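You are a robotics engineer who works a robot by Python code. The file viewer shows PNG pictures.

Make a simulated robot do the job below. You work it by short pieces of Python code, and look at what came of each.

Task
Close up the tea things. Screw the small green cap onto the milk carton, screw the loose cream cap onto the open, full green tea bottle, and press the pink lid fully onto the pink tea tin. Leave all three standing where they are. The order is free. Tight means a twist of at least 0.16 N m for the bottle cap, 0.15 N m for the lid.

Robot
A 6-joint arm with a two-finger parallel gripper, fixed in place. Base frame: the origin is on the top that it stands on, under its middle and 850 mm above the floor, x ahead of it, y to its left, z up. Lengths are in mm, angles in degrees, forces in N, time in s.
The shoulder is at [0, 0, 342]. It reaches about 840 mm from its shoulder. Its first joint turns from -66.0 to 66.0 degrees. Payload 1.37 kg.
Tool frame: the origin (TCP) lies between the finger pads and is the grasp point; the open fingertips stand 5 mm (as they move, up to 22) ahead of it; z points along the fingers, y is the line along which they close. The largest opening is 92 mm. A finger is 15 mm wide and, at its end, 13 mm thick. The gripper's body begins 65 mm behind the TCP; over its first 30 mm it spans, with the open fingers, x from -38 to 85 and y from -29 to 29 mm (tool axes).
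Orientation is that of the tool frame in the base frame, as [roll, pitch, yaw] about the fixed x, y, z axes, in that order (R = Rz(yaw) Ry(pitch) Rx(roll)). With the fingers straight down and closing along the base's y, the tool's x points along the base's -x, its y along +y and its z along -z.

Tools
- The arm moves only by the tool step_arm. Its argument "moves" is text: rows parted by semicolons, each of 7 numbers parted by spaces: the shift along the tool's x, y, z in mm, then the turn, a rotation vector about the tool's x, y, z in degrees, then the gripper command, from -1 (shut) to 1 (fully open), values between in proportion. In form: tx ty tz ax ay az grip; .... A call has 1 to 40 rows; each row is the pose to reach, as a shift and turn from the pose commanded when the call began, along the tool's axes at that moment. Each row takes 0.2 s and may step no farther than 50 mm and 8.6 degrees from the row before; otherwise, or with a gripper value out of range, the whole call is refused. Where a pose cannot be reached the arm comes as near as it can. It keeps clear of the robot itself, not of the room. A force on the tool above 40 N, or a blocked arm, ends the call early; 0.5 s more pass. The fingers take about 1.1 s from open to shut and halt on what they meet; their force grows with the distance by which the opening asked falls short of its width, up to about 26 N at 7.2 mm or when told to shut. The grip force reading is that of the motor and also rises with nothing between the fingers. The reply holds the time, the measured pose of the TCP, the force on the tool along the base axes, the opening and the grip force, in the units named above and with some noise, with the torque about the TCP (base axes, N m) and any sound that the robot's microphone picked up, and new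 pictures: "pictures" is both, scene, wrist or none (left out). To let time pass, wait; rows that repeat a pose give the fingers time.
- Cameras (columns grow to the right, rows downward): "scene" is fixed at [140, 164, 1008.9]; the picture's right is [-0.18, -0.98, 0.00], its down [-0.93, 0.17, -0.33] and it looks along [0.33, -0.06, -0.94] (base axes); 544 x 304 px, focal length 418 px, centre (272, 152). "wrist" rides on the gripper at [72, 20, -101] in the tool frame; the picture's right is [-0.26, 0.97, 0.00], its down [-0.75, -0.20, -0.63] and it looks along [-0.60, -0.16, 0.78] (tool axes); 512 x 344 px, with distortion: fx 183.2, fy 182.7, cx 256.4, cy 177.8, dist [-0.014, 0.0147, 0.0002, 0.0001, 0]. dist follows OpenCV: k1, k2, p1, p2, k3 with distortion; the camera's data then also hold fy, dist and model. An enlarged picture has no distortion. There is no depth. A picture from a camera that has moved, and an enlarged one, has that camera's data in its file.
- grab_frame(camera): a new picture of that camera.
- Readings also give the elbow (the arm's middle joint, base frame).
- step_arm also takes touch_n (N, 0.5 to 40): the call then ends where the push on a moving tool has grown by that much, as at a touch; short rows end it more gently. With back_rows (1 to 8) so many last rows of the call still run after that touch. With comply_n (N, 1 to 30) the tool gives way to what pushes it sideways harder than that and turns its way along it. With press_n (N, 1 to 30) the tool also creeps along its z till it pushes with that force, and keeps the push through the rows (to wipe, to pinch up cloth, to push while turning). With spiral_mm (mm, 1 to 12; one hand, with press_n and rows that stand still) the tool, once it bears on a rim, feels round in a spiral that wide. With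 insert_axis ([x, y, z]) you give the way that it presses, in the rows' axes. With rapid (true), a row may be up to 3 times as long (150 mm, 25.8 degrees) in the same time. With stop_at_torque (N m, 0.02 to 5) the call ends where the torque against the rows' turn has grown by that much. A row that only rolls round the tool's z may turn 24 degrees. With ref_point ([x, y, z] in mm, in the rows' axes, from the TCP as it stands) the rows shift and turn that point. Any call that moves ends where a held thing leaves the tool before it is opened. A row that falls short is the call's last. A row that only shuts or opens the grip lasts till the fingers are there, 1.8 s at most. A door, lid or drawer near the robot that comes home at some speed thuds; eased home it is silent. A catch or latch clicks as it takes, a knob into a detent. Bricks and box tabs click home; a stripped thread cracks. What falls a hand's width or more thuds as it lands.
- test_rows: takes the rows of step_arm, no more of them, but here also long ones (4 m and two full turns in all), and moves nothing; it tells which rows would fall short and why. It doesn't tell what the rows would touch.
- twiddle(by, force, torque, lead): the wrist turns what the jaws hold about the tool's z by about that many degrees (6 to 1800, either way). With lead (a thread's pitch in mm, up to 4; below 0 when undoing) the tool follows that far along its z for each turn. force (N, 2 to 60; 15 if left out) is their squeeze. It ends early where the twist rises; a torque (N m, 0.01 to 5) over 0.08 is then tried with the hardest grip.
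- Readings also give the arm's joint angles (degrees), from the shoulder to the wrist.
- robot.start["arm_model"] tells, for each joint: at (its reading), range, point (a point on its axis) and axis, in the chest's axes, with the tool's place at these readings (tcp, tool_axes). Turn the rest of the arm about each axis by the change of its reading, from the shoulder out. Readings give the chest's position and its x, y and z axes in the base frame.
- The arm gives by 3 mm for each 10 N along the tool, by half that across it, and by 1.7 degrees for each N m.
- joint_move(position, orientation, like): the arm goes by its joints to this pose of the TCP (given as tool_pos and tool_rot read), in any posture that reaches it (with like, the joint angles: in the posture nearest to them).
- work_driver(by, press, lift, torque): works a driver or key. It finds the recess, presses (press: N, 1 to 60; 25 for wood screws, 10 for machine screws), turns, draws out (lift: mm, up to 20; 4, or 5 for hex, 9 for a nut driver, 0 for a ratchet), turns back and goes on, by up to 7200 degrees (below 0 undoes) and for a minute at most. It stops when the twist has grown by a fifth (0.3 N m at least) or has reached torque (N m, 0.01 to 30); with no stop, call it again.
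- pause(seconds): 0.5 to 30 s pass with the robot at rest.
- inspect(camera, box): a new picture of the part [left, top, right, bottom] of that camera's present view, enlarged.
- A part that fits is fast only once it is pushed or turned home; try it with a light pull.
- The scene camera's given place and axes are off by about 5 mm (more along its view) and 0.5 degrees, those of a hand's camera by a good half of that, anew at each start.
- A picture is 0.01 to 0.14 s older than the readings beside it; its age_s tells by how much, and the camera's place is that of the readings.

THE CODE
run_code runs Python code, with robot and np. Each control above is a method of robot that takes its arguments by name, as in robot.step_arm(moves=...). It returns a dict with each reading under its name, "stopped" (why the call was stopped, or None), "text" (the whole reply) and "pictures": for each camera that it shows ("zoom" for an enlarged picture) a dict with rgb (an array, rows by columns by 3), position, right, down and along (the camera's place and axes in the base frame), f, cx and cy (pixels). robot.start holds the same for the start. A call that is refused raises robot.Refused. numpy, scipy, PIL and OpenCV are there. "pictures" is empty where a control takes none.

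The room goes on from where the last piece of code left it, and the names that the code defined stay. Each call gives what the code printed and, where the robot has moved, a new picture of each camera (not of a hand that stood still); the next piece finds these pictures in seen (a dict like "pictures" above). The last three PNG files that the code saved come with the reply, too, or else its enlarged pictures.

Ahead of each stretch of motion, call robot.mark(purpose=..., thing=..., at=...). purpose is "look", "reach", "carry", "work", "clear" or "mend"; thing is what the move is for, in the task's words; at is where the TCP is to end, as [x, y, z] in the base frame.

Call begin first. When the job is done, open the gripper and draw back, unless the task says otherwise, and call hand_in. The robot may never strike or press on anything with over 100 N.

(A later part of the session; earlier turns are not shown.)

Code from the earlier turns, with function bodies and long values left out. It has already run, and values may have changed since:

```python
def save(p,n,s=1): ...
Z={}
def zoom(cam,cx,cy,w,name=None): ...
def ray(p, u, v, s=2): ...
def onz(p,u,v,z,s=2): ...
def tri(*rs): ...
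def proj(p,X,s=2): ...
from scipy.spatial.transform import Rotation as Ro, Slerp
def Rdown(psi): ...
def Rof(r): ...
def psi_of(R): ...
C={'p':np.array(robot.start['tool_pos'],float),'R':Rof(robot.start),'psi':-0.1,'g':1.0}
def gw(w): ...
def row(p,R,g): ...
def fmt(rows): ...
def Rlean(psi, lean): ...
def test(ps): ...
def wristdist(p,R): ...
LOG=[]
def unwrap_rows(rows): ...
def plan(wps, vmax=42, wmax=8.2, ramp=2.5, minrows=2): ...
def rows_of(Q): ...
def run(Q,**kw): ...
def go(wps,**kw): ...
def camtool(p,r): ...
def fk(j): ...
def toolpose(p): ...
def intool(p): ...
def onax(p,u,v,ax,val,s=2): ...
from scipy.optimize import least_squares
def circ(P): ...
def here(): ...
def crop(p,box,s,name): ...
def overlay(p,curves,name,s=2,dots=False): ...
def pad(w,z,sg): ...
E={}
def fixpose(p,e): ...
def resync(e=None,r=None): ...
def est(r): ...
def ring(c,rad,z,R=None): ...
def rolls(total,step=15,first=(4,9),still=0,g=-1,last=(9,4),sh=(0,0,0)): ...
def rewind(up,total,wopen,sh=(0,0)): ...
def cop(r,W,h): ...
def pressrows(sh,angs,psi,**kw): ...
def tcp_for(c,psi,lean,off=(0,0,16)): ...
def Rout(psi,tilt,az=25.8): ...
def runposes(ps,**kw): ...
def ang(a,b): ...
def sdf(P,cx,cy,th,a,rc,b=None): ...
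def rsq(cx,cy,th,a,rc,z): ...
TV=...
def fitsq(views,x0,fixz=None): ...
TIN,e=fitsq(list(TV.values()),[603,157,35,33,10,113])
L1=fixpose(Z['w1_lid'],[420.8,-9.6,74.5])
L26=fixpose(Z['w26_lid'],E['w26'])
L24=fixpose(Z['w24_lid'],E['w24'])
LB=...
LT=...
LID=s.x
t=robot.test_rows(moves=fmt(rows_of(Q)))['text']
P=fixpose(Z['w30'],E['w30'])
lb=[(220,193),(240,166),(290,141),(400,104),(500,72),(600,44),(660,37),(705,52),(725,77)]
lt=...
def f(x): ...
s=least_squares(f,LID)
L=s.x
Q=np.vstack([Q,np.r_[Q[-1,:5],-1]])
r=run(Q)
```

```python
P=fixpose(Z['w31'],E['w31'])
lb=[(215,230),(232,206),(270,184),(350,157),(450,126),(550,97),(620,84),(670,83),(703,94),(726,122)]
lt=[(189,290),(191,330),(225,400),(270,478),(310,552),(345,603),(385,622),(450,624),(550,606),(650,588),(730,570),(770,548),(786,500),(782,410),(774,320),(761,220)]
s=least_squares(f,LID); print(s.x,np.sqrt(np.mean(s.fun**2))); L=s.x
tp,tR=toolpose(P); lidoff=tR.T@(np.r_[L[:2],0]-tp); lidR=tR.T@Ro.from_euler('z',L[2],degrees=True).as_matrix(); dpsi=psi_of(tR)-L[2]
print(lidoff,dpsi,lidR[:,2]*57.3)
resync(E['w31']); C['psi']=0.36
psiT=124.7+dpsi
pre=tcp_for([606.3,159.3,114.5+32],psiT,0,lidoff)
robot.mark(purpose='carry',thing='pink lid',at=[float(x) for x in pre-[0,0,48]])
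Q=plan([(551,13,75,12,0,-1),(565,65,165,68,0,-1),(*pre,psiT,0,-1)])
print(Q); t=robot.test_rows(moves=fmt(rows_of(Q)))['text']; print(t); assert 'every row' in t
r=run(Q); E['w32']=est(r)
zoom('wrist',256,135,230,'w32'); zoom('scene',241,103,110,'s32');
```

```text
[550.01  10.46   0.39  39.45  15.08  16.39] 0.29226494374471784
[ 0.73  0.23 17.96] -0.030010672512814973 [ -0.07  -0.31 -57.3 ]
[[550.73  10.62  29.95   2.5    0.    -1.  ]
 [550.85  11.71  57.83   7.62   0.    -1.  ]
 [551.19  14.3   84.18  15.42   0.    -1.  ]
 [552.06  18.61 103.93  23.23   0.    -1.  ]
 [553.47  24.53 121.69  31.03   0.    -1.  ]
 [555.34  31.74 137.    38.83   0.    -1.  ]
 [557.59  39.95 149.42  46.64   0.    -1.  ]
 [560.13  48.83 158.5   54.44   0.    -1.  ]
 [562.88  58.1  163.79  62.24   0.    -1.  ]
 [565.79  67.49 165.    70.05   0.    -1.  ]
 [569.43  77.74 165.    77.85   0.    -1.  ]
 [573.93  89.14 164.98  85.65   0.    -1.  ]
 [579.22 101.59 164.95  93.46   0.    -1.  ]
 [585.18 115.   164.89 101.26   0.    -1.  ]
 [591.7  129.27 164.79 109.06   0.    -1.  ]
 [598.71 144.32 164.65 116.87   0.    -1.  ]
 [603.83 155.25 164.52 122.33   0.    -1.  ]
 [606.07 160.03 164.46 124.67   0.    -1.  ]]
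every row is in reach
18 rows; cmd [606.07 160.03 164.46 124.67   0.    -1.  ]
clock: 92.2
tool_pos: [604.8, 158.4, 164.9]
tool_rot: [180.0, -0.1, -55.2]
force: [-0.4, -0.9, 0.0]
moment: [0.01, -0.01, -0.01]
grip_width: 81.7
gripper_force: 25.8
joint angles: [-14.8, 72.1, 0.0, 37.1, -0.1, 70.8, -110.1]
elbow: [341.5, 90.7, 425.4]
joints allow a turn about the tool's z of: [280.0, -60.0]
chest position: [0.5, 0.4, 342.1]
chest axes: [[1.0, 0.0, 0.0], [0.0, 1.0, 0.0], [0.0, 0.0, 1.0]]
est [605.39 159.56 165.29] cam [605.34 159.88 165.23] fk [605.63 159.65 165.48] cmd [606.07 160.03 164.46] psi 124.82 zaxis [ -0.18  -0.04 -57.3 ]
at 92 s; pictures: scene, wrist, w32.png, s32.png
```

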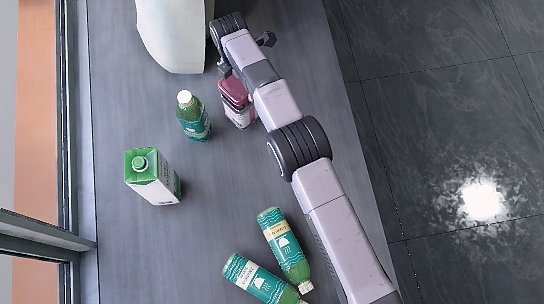

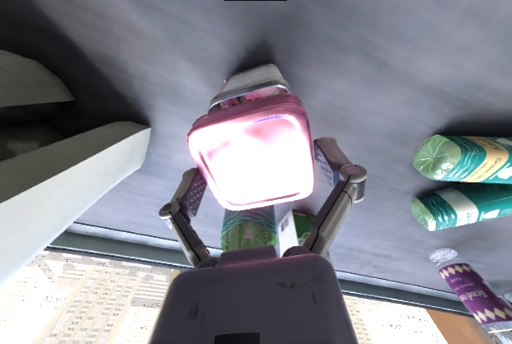

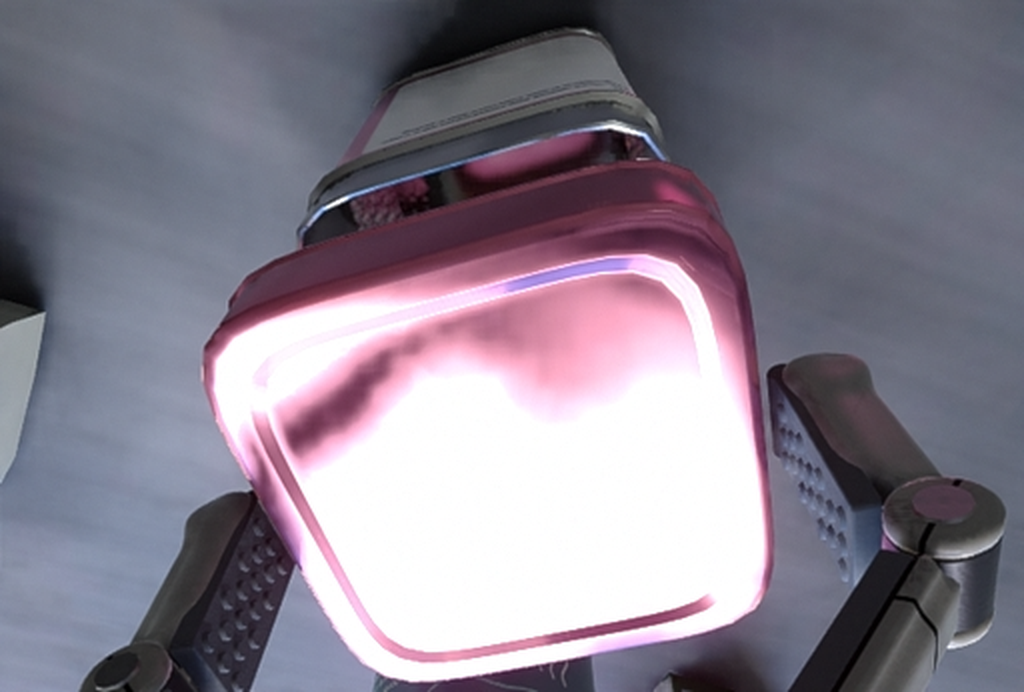

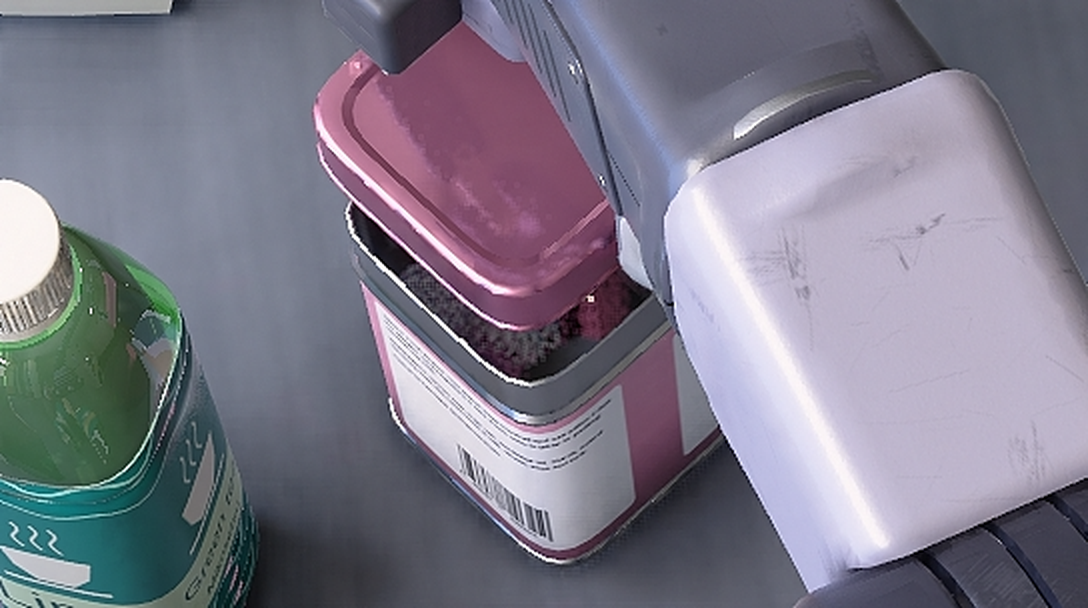

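```python
P=fixpose(zoom('wrist',248,102,124,'w32b'),E['w32'])
tp,tR=toolpose(P); lc=tp+tR@lidoff; print(lc)
overlay(P,[rsq(*TIN),rsq(lc[0],lc[1],124.82,39.45,15.08,lc[2]+.5)],'o1',dots=True)
```

```text
[605.56 158.81 147.33]
at 92 s; pictures: w32b.png, o1.png
```

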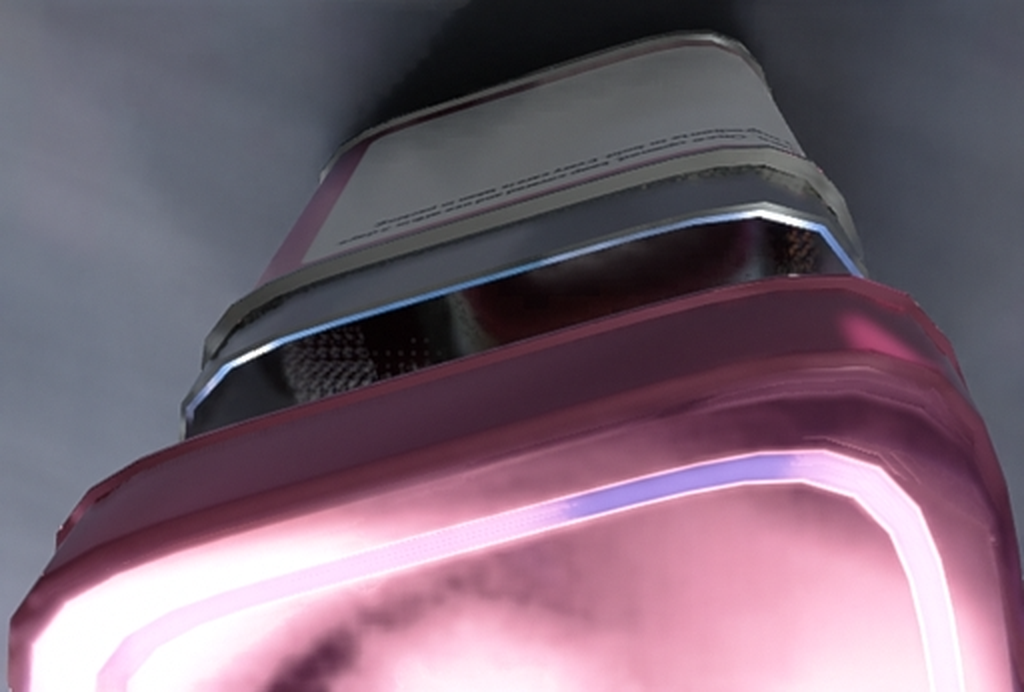

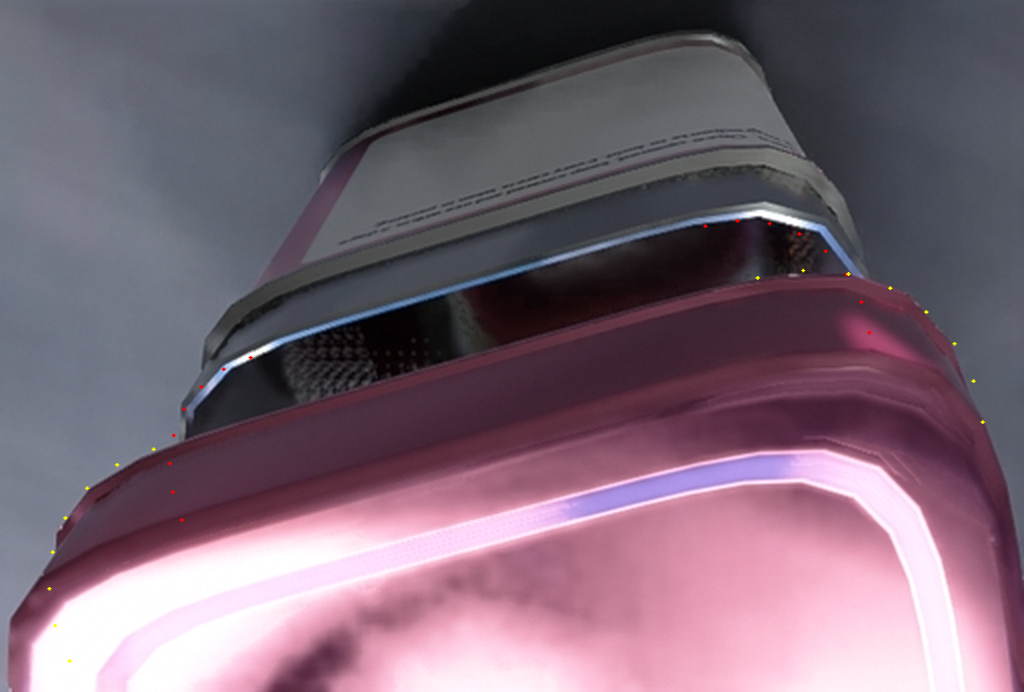

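```python
rp=[(188,432),(188,408),(205,386),(225,367),(280,342),(380,311),(480,280),(580,251),(680,222),(760,211),(820,228),(855,270)]
lp=[(58,533),(88,492),(150,455),(250,421),(400,376),(550,331),(700,293),(780,278),(850,277),(908,295),(945,337)]
def fit3(p,pts,z,x0,a,rc):
    s=least_squares(lambda x: sdf([onz(p,u,v,z) for u,v in pts],*x,a,rc),x0); return s.x,round(float(np.sqrt(np.mean(s.fun**2))),2)
def fit4(p,pts,z,x0,rc):
    s=least_squares(lambda x: sdf([onz(p,u,v,z) for u,v in pts],*x,rc),x0); return s.x,round(float(np.sqrt(np.mean(s.fun**2))),2)
print('rim',fit3(P,rp,114.3,TIN[:3],36.2,13.6),fit4(P,rp,114.3,TIN[:4],13.6))
print('lid',fit3(P,lp,lc[2]+.5,TIN[:3],39.45,15.08),fit4(P,lp,lc[2]+.5,TIN[:4],15.08))
srim=[(348,214),(360,186),(420,130),(480,76),(515,52),(543,47),(575,60),(640,121),(705,182),(723,212),(712,243),(650,299),(590,352),(555,378),(527,385),(492,373),(430,314),(365,250)]
slid=[(320,150),(328,177),(370,219),(420,268),(470,314),(495,327),(520,329),(550,322),(590,293),(615,270)]
for dz in (3,6):
    a=fit4(Z['tin'],srim,114.3+dz,TIN[:4],13.6); print('scene rim',a,'lid',fit3(Z['s32'],slid,lc[2]+.7+dz,TIN[:3],a[0][3]+2.2,15.5))
```

```text
rim (array([605.56, 158.07,  35.25]), 0.26) (array([605.91, 157.52,  35.09,  35.7 ]), 0.17)
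lid (array([605.55, 158.9 ,  35.03]), 0.24) (array([605.61, 158.73,  34.99,  39.31]), 0.23)
scene rim (array([605.87, 157.08,  34.42,  36.14]), 0.35) lid (array([606.18, 157.22,  34.39]), 0.25)
scene rim (array([604.31, 157.11,  34.42,  36.03]), 0.35) lid (array([604.56, 157.24,  34.39]), 0.25)
at 92 s; pictures: none, as the robot has not moved
```

```python
resync(E['w32']); C['psi']=124.85
t=E['w32']+[-0.1,-0.55,0]
r=go([(t[0],t[1],137.5,124.85,0,-1)],vmax=14); E['w33']=est(r)
P=fixpose(zoom('wrist',248,110,130,'w33'),E['w33']); zoom('scene',241,103,110,'s33')
tp,tR=toolpose(P); lc=tp+tR@lidoff; print(lc)
```

```text
4 rows; cmd [605.29 159.01 137.5  124.85   0.    -1.  ]
clock: 93.4
tool_pos: [605.3, 159.5, 137.4]
tool_rot: [180.0, 0.0, -55.2]
force: [0.3, 0.2, -0.3]
moment: [0.0, -0.03, -0.01]
grip_width: 81.7
gripper_force: 25.9
joint angles: [-14.7, 74.7, 0.0, 37.0, -0.1, 68.2, -110.0]
elbow: [343.5, 92.4, 405.3]
joints allow a turn about the tool's z of: [280.0, -60.0]
chest position: [0.5, 0.4, 342.1]
chest axes: [[1.0, 0.0, 0.0], [0.0, 1.0, 0.0], [0.0, 0.0, 1.0]]
est [606.17 158.15 137.81] cam [606.11 156.97 138.28] fk [606.51 158.76 137.52] cmd [605.29 159.01 137.5 ] psi 124.82 zaxis [ -0.03  -0.11 -57.3 ]
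[606.39 157.39 119.85]
at 93 s; pictures: scene, wrist, w33.png, s33.png
```

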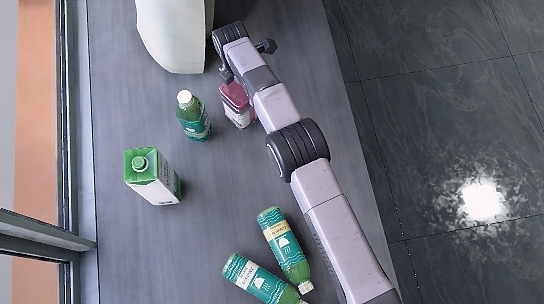

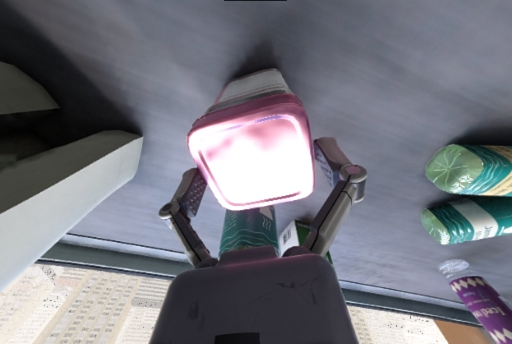

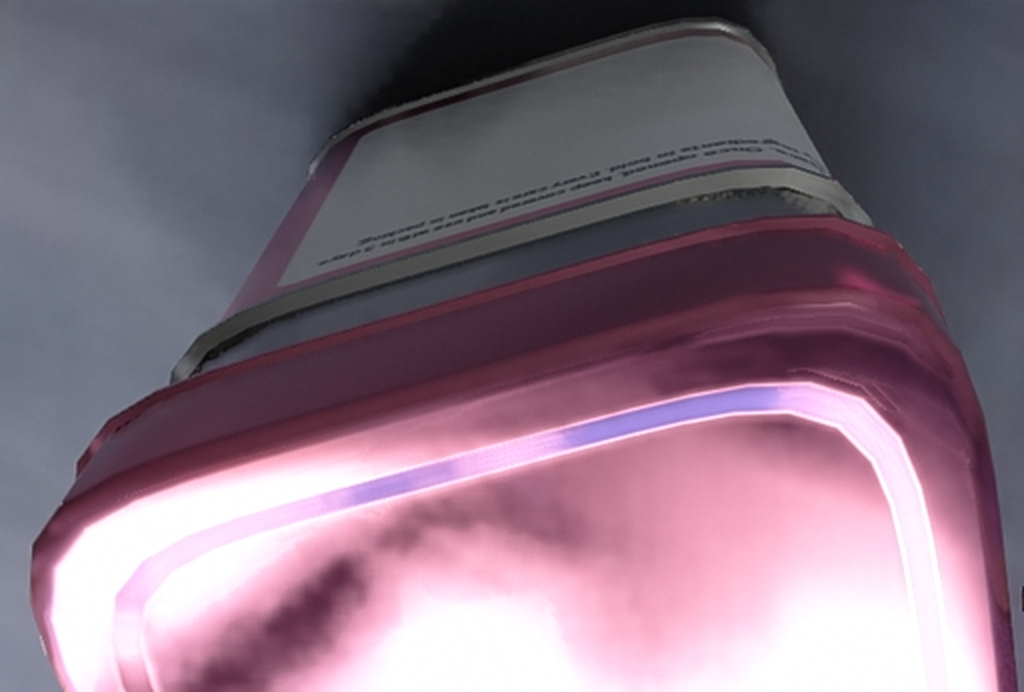

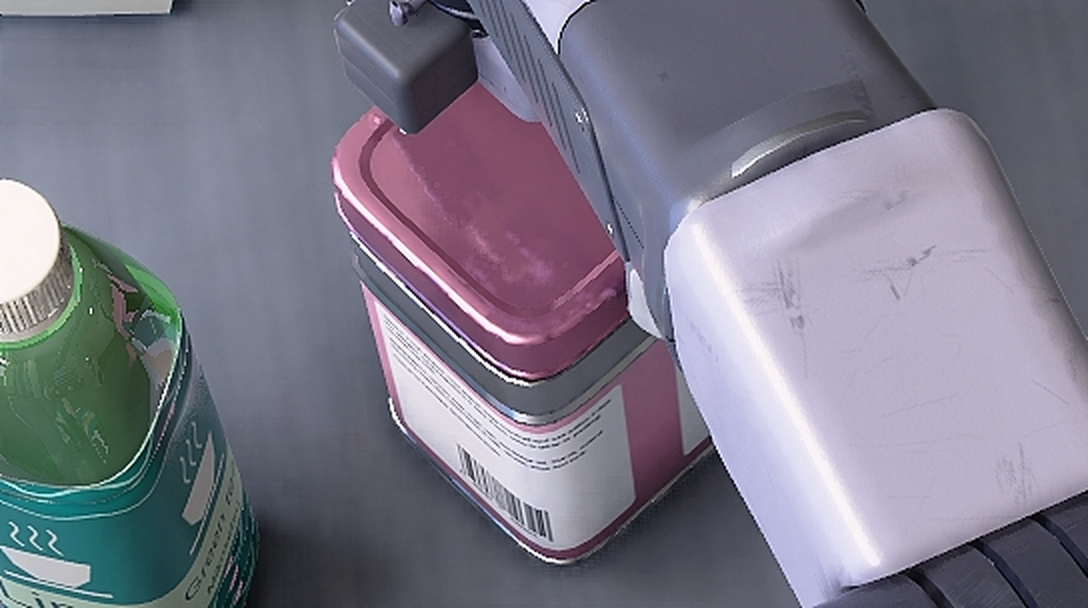

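```python
slid=[(336,203),(345,229),(390,274),(440,323),(485,365),(508,376),(532,379),(560,372),(600,342),(626,320)]
a=fit4(Z['tin'],srim,114.3+3,TIN[:4],13.6)[0]; b=fit3(Z['s33'],slid,lc[2]+.7+3,TIN[:3],a[3]+2.2,15.5); print(a,b)
bead=[(172,378),(200,337),(255,306),(350,277),(500,233),(650,190),(720,172),(780,167),(833,182),(868,220)]
for z in (92,94,96): print(z,fit4(P,bead,z,TIN[:4],15),lc)
d=a[:2]-b[0][:2]; print(d); d=np.clip(d*0.7,-1,1)
p0=C['p'].copy()
zs=np.cumsum([1.5,1.5]+[1.0]*21)
Q=np.array([[p0[0]+d[0],p0[1]+d[1],p0[2]-z,124.85,0,-1] for z in zs])
r=run(Q,touch_n=4); E['w34']=est(r)
P=fixpose(zoom('wrist',248,110,130,'w34'),E['w34']); zoom('scene',241,103,110,'s34')
tp,tR=toolpose(P); lc=tp+tR@lidoff; print(lc)
```

```text
[605.87 157.08  34.42  36.14] (array([606.38, 156.4 ,  34.31]), 0.2)
92 (array([605.07, 159.07,  34.87,  38.74]), 0.12) [606.39 157.39 119.85]
94 (array([605.37, 158.2 ,  34.88,  38.32]), 0.12) [606.39 157.39 119.85]
96 (array([605.68, 157.33,  34.89,  37.91]), 0.12) [606.39 157.39 119.85]
[-0.51  0.68]
23 rows; cmd [604.93 159.49 113.5  124.85   0.    -1.  ]
clock: 98.4
tool_pos: [605.6, 160.2, 118.0]
tool_rot: [180.0, 0.0, -55.2]
force: [-1.2, -1.3, 0.8]
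moment: [0.02, -0.05, -0.01]
grip_width: 81.7
gripper_force: 25.4
joint angles: [-14.8, 77.0, 0.0, 35.9, -0.1, 67.0, -109.9]
elbow: [345.8, 88.0, 394.8]
joints allow a turn about the tool's z of: [280.0, -60.0]
chest position: [0.5, 0.4, 342.1]
chest axes: [[1.0, 0.0, 0.0], [0.0, 1.0, 0.0], [0.0, 0.0, 1.0]]
stopped in row 22: the force on the tool changed by as much as was asked; the commanded pose now lies on the row's line, as far along as the tool got
est [606.32 159.89 117.67] cam [605.94 159.65 117.65] fk [606.89 160.   117.57] cmd [604.93 159.49 113.5 ] psi 124.76 zaxis [  0.06  -0.02 -57.3 ]
[606.56 159.15  99.71]
at 98 s; pictures: scene, wrist, w34.png, s34.png
```

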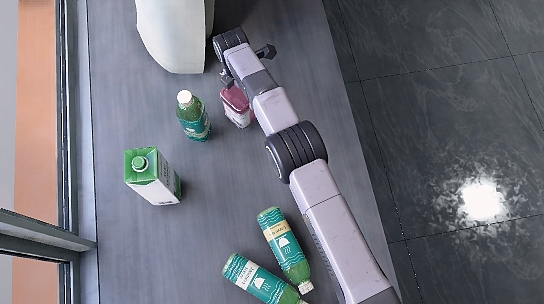

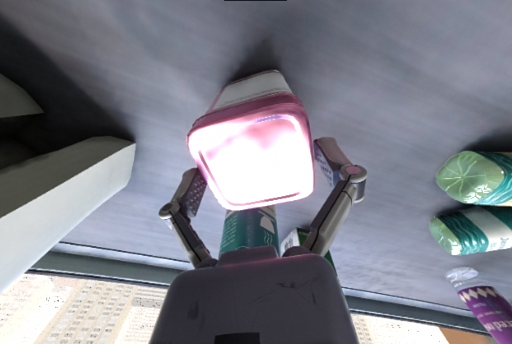

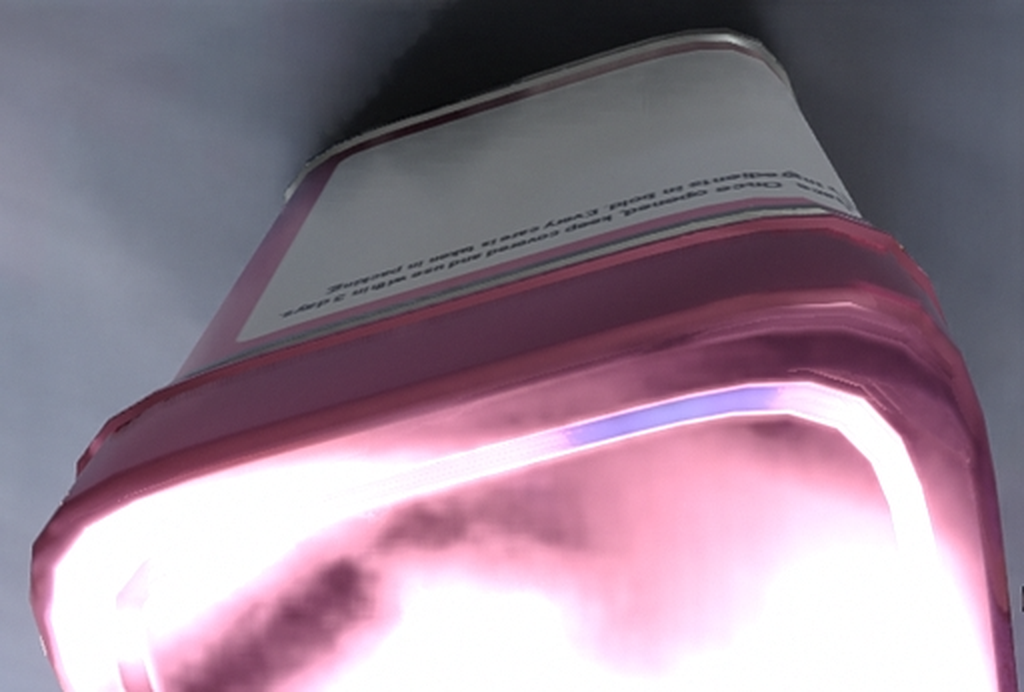

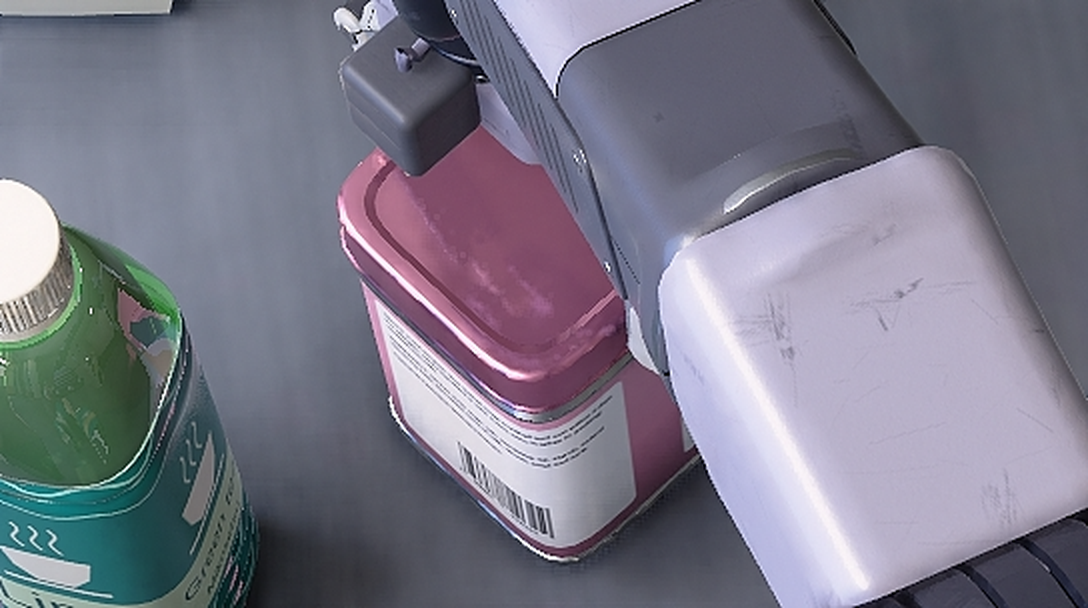

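```python
robot.mark(purpose='work',thing='pink lid',at=[606,159.5,114.5])
R=Rdown(124.8); rows=[]
for k in [0.3,0.5,0.7,0.85,1,1,1,1,1,1]:
    s=R.T@np.array([-1.5,-0.7,0])*k; rv=R.T@np.array([np.sin(np.radians(15)),-np.cos(np.radians(15)),0])*(-0.5*k)
    rows.append((s,rv,-1))
r=robot.step_arm(moves=fmt(rows),press_n=28); LOG.append(r); print(r['text']); E['w35']=est(r)
P=fixpose(zoom('wrist',248,110,130,'w35'),E['w35']); zoom('scene',241,103,110,'s35');
```

```text
clock: 100.7
tool_pos: [606.6, 159.2, 88.3]
tool_rot: [-179.8, -0.1, -55.3]
force: [-1.6, -0.3, 14.2]
mean force: [-0.58, -0.41, 14.74]
moment: [0.01, -0.01, 0.0]
grip_width: 80.9
gripper_force: 24.0
joint angles: [-14.7, 80.1, 0.0, 34.7, 0.0, 65.1, -110.0]
elbow: [345.8, 88.9, 373.7]
joints allow a turn about the tool's z of: [280.0, -60.0]
chest position: [0.4, 0.4, 342.1]
chest axes: [[1.0, 0.0, 0.0002], [0.0, 1.0, 0.0001], [-0.0002, -0.0001, 1.0]]
heard: snap
est [606.25 159.4   89.3 ] cam [605.84 159.83  89.69] fk [606.5  159.08  89.3 ] cmd [604.93 159.49 113.5 ] psi 124.73 zaxis [  0.15  -0.04 -57.3 ]
at 101 s; pictures: scene, wrist, w35.png, s35.png
```

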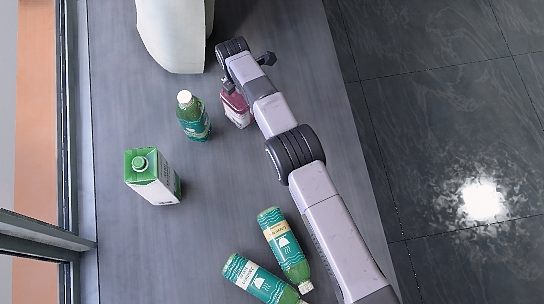

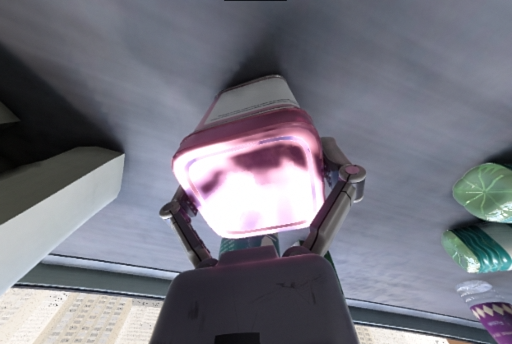

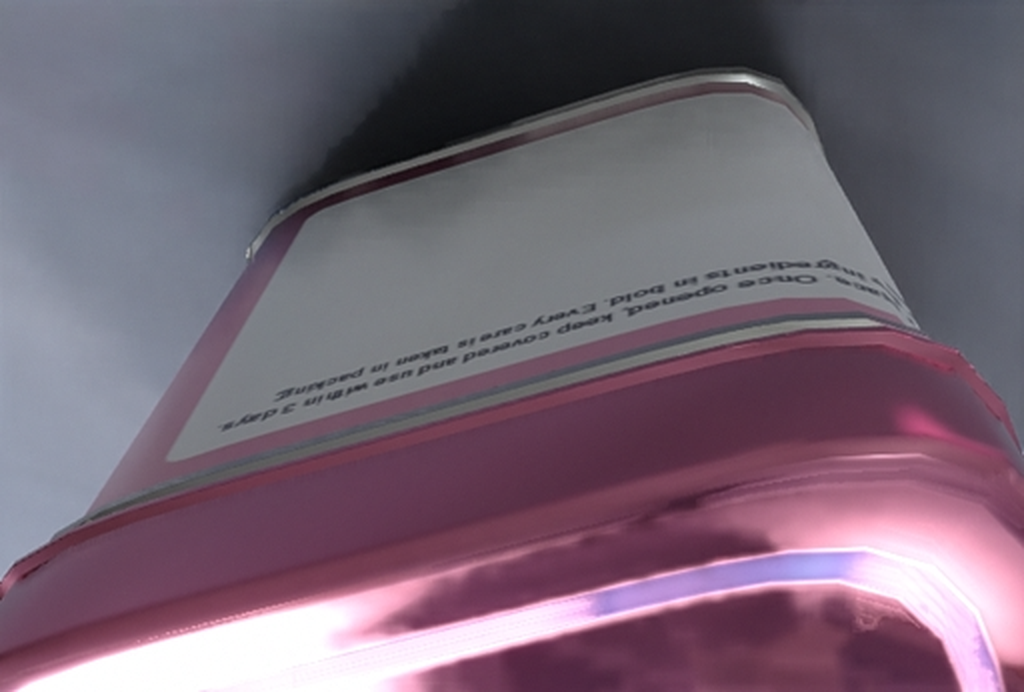

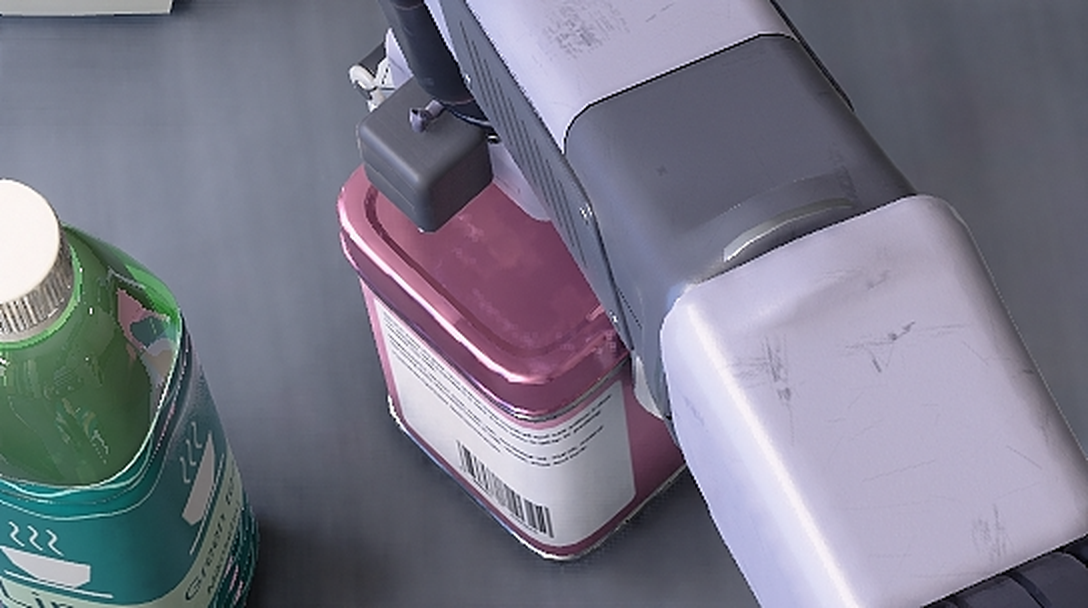

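```python
robot.mark(purpose='work',thing='pink lid',at=[606,159.5,93])
rows=[]
for k in [0.15,0.35,0.55,0.7,0.85,1,1,1]:
    s=R.T@np.array([0.9,0.4,0])*min(1,k/0.7)+[0,0,-15.5*k]; rv=R.T@np.array([np.sin(np.radians(15)),-np.cos(np.radians(15)),0])*(0.4*min(1,k/0.7))
    rows.append((s,rv,-1))
r=robot.step_arm(moves=fmt(rows)); LOG.append(r); print(r['text']); E['w36']=est(r)
P=fixpose(zoom('wrist',248,110,130,'w36'),E['w36']); zoom('scene',241,103,110,'s36');
```

```text
clock: 102.4
tool_pos: [604.9, 160.2, 95.0]
tool_rot: [-179.9, -0.1, -55.3]
force: [0.0, 0.1, -1.9]
mean force: [0.22, -0.3, -2.57]
moment: [0.01, -0.04, -0.02]
grip_width: 80.9
gripper_force: 23.0
joint angles: [-14.8, 78.9, 0.0, 36.1, 0.0, 64.9, -109.9]
elbow: [344.2, 91.7, 383.5]
joints allow a turn about the tool's z of: [280.0, -60.0]
chest position: [0.5, 0.4, 342.1]
chest axes: [[1.0, 0.0, 0.0], [0.0, 1.0, 0.0], [0.0, 0.0, 1.0]]
est [605.22 159.88  95.68] cam [605.36 159.78  95.73] fk [605.2  159.87  95.85] cmd [604.93 159.49 113.5 ] psi 124.77 zaxis [  0.08   0.05 -57.3 ]
at 102 s; pictures: scene, wrist, w36.png, s36.png
```

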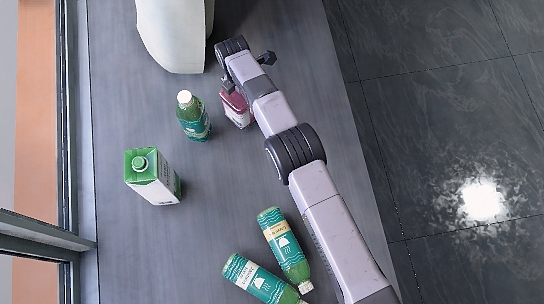

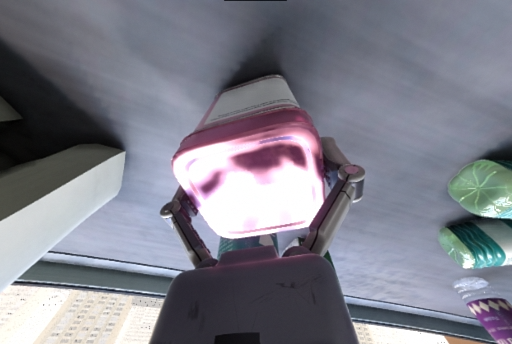

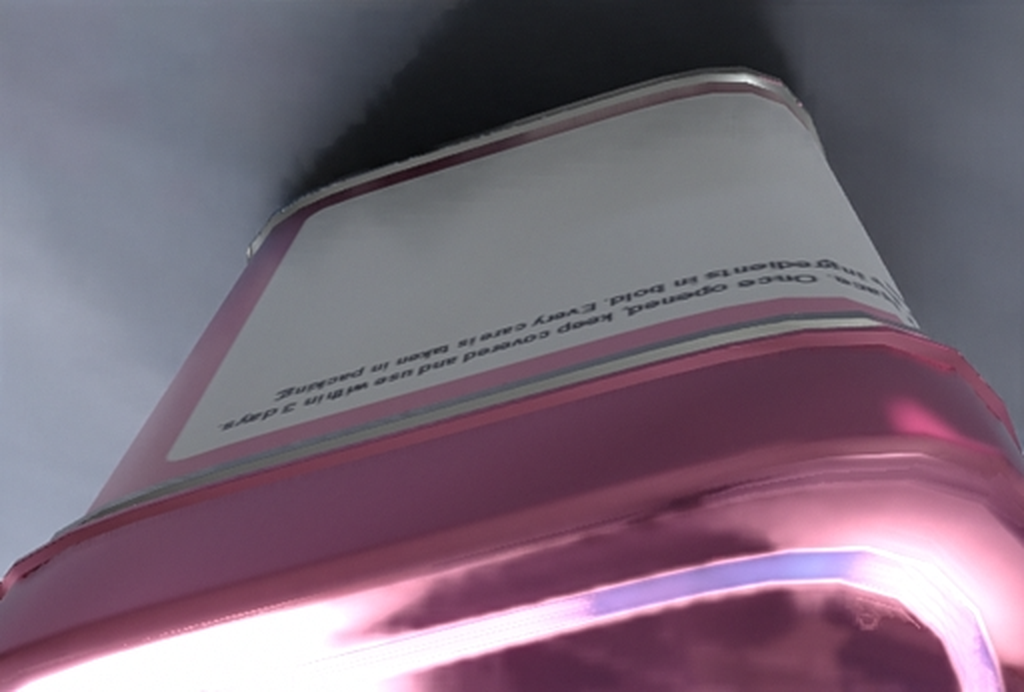

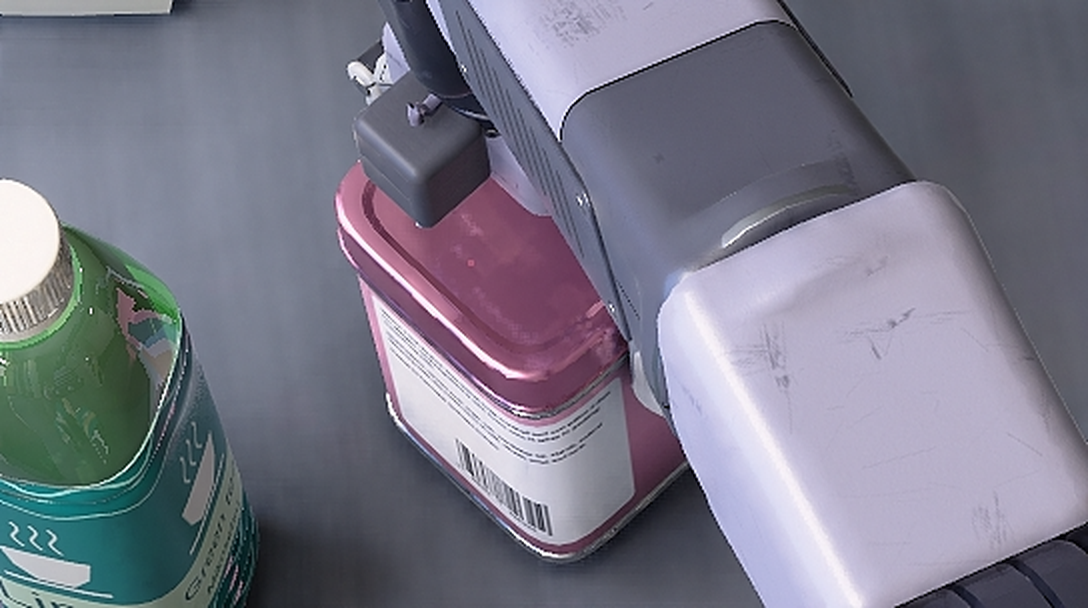

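```python
robot.mark(purpose='carry',thing='pink tea tin',at=[605.5,159.6,89.3])
zs=np.cumsum([1.2]*3+[0.9]*9)
r=robot.step_arm(moves='; '.join('0 0 %.2f 0 0 0 -1'%z for z in zs),touch_n=3.5); LOG.append(r); print(r['text']); E['w37']=est(r)
assert E['w37'][2]<90.8
robot.mark(purpose='clear',thing='pink lid',at=[605,159,140])
r=robot.step_arm(moves='0 0 0 0 0 0 1'); print(r['text']); E['w38']=est(r)
P=fixpose(zoom('wrist',252,155,260,'w38'),E['w38']); zoom('scene',241,103,90,'s38');
```

```text
clock: 104.9
tool_pos: [606.2, 160.3, 89.3]
tool_rot: [-179.9, -0.1, -55.3]
force: [0.4, 0.0, -2.3]
moment: [0.01, 0.01, -0.01]
grip_width: 80.9
gripper_force: 22.9
joint angles: [-14.8, 79.9, 0.0, 34.9, 0.0, 65.1, -109.9]
elbow: [345.1, 91.9, 375.3]
joints allow a turn about the tool's z of: [280.0, -60.0]
chest position: [0.5, 0.4, 342.1]
chest axes: [[1.0, 0.0, 0.0], [0.0, 1.0, 0.0], [0.0, 0.0, 1.0]]
stopped in row 10: the force on the tool changed by as much as was asked; the commanded pose now lies on the row's line, as far along as the tool got
est [606.08 160.13  90.01] cam [606.   160.09  89.67] fk [606.11 160.11  90.55] cmd [604.93 159.49 113.5 ] psi 124.63 zaxis [  0.06  -0.09 -57.3 ]
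clock: 105.4
tool_pos: [605.9, 158.9, 90.5]
tool_rot: [-179.9, -0.1, -55.3]
force: [-0.2, 0.0, 0.7]
mean force: [0.44, 0.11, -0.53]
moment: [0.0, -0.01, -0.01]
grip_width: 91.9
gripper_force: 0.1
joint angles: [-14.7, 79.8, 0.0, 35.2, 0.0, 64.9, -110.0]
elbow: [347.0, 91.3, 377.0]
joints allow a turn about the tool's z of: [280.0, -60.0]
chest position: [0.5, 0.4, 342.1]
chest axes: [[1.0, 0.0, 0.0], [0.0, 1.0, 0.0], [0.0, 0.0, 1.0]]
est [605.83 158.4   90.51] cam [605.59 157.58  90.83] fk [606.03 158.96  90.23] cmd [604.93 159.49 113.5 ] psi 124.72 zaxis [  0.12  -0.01 -57.3 ]
at 105 s; pictures: scene, wrist, w38.png, s38.png
```

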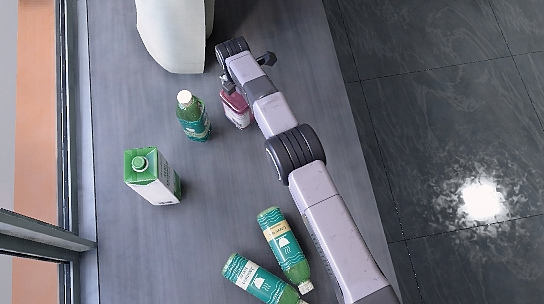

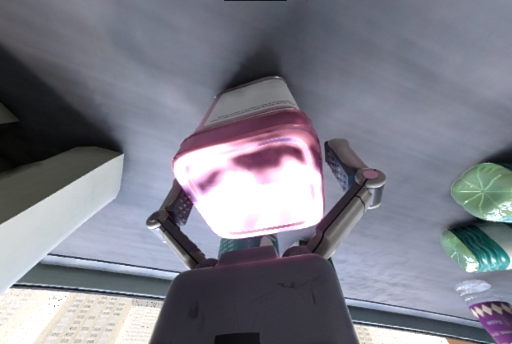

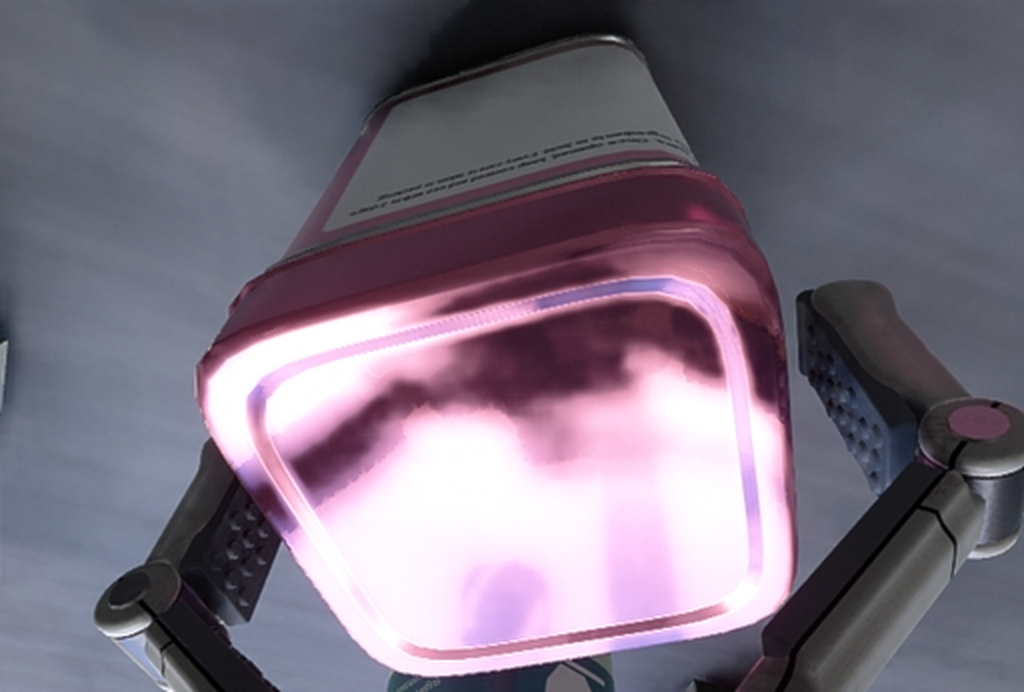

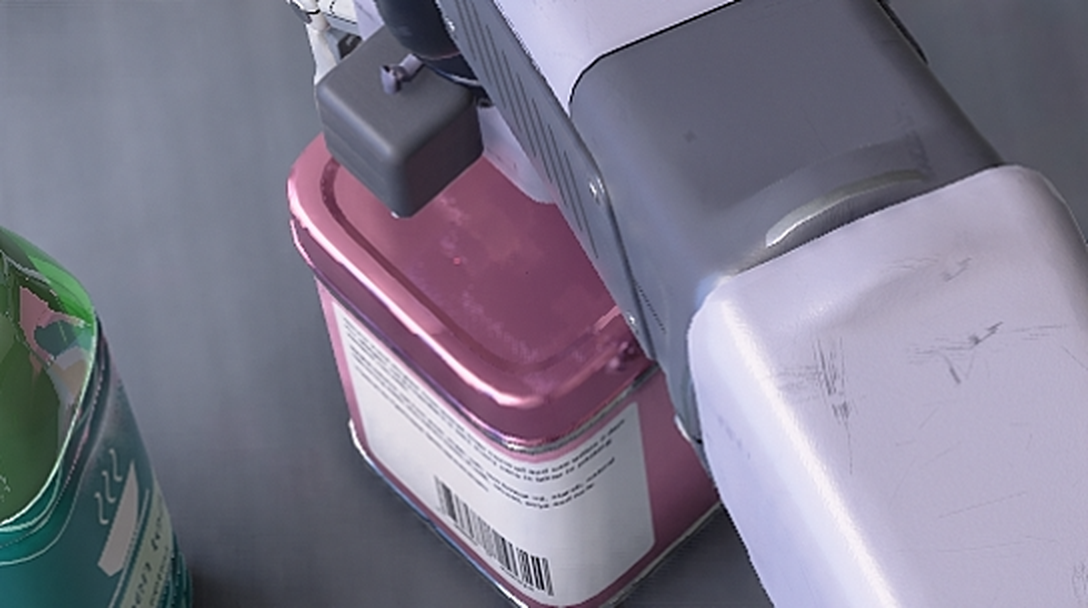

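```python
resync(E['w38']); C.update(psi=124.72,lean=0,g=1)
robot.mark(purpose='clear',thing='pink lid',at=[530,-10,230])
e=E['w38']
Q=plan([(e[0],e[1],125,124.72,0,1),(e[0]-2,e[1]-5,160,123,0,1),(530,-10,230,95,0,1)],vmax=36)
print(Q[:4]); t=robot.test_rows(moves=fmt(rows_of(Q)))['text']; assert 'every row' in t
r=run(Q); E['w39']=est(r)
zoom('scene',241,103,90,'s39a'); zoom('scene',153,177,120,'s39b')
p=robot.grab_frame(camera='wrist')['pictures']['wrist']; u,v=proj(p,[606,159,90],1)[0]; zoom('wrist',u,v,100,'w39');
```

```text
[[605.83 158.4  100.73 124.72   0.     1.  ]
 [605.83 158.4  124.55 124.72   0.     1.  ]
 [604.07 153.99 158.15 123.19   0.     1.  ]
 [596.5  136.47 185.88 119.14   0.     1.  ]]
10 rows; cmd [530. -10. 230.  95.   0.   1.]
clock: 107.9
tool_pos: [529.6, -11.0, 229.3]
tool_rot: [-180.0, 0.2, -85.1]
force: [-0.1, 0.6, 0.5]
moment: [0.0, -0.01, 0.01]
grip_width: 91.9
gripper_force: 0.1
joint angles: [1.2, 47.1, 0.0, 78.6, 0.3, 54.3, -96.4]
elbow: [281.8, -6.6, 563.0]
joints allow a turn about the tool's z of: [260.0, -70.0]
chest position: [0.5, 0.4, 342.1]
chest axes: [[1.0, 0.0, 0.0], [0.0, 1.0, 0.0], [0.0, 0.0, 1.0]]
est [529.47 -10.41 230.45] cam [529.23 -10.33 231.18] fk [529.64 -10.29 230.17] cmd [530. -10. 230.] psi 95.01 zaxis [ -0.01   0.3  -57.3 ]
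at 108 s; pictures: scene, wrist, s39a.png, s39b.png, w39.png
```

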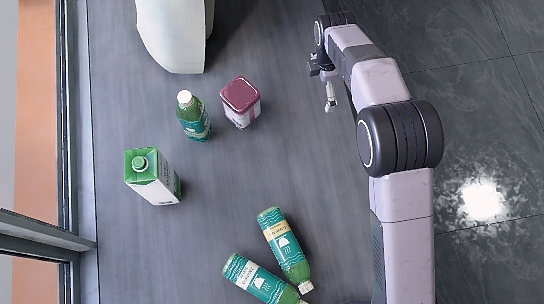

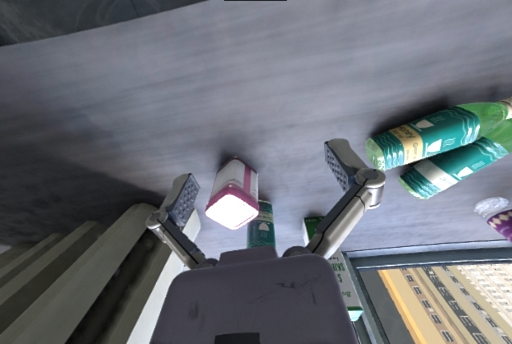

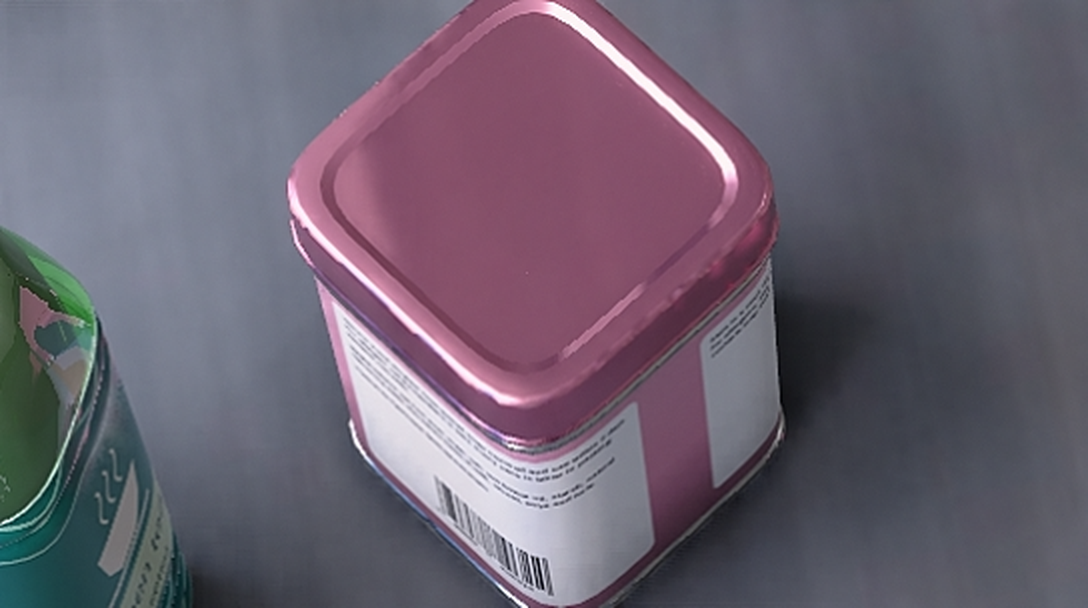

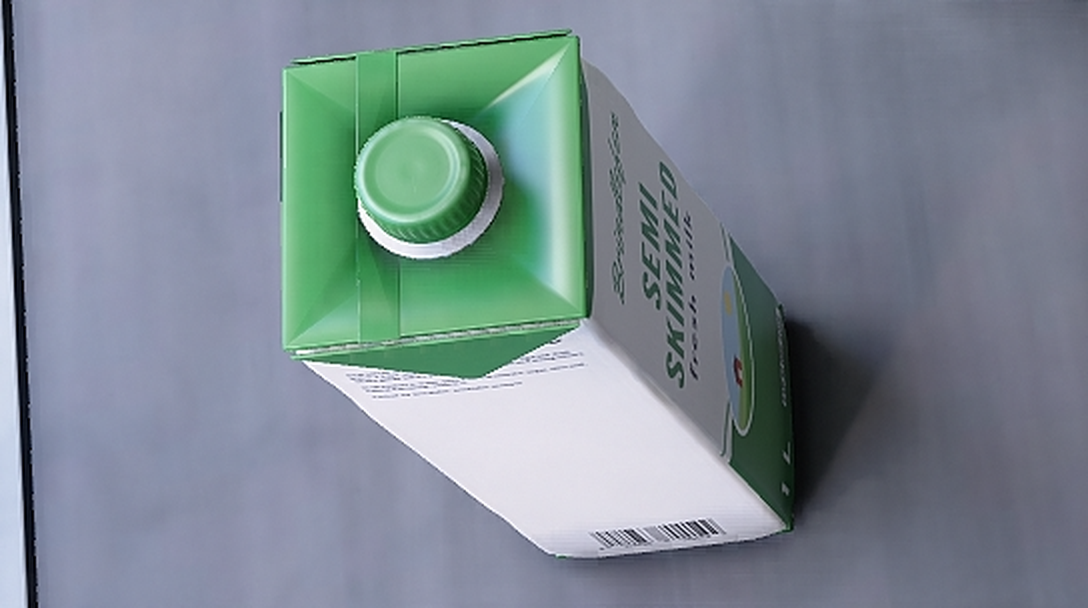

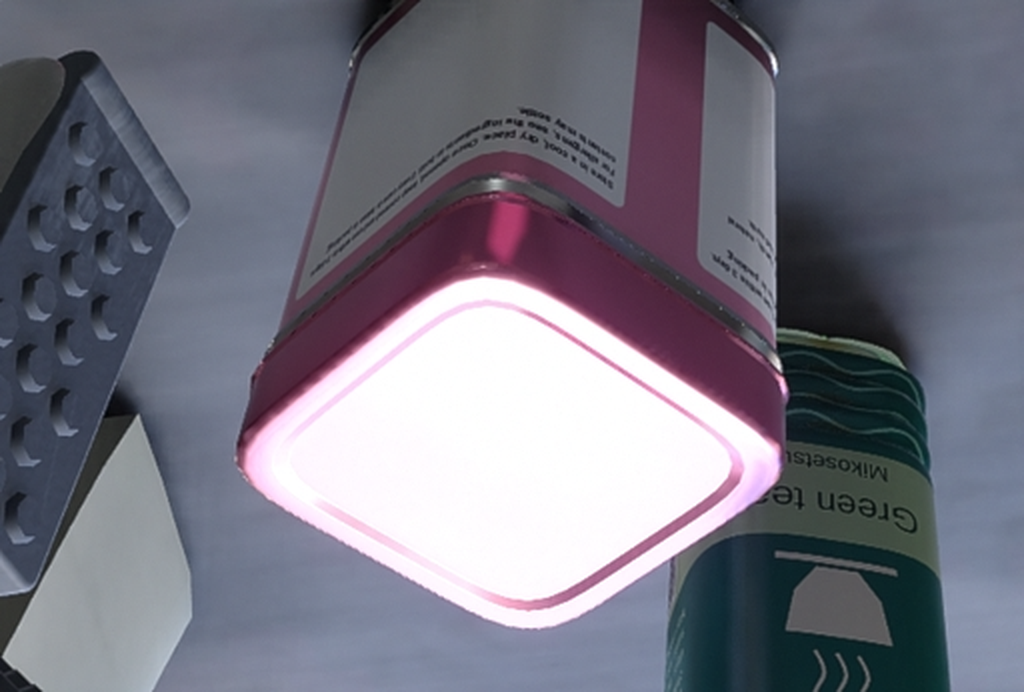

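Request:
hand_in()

```text
Handed in.
```

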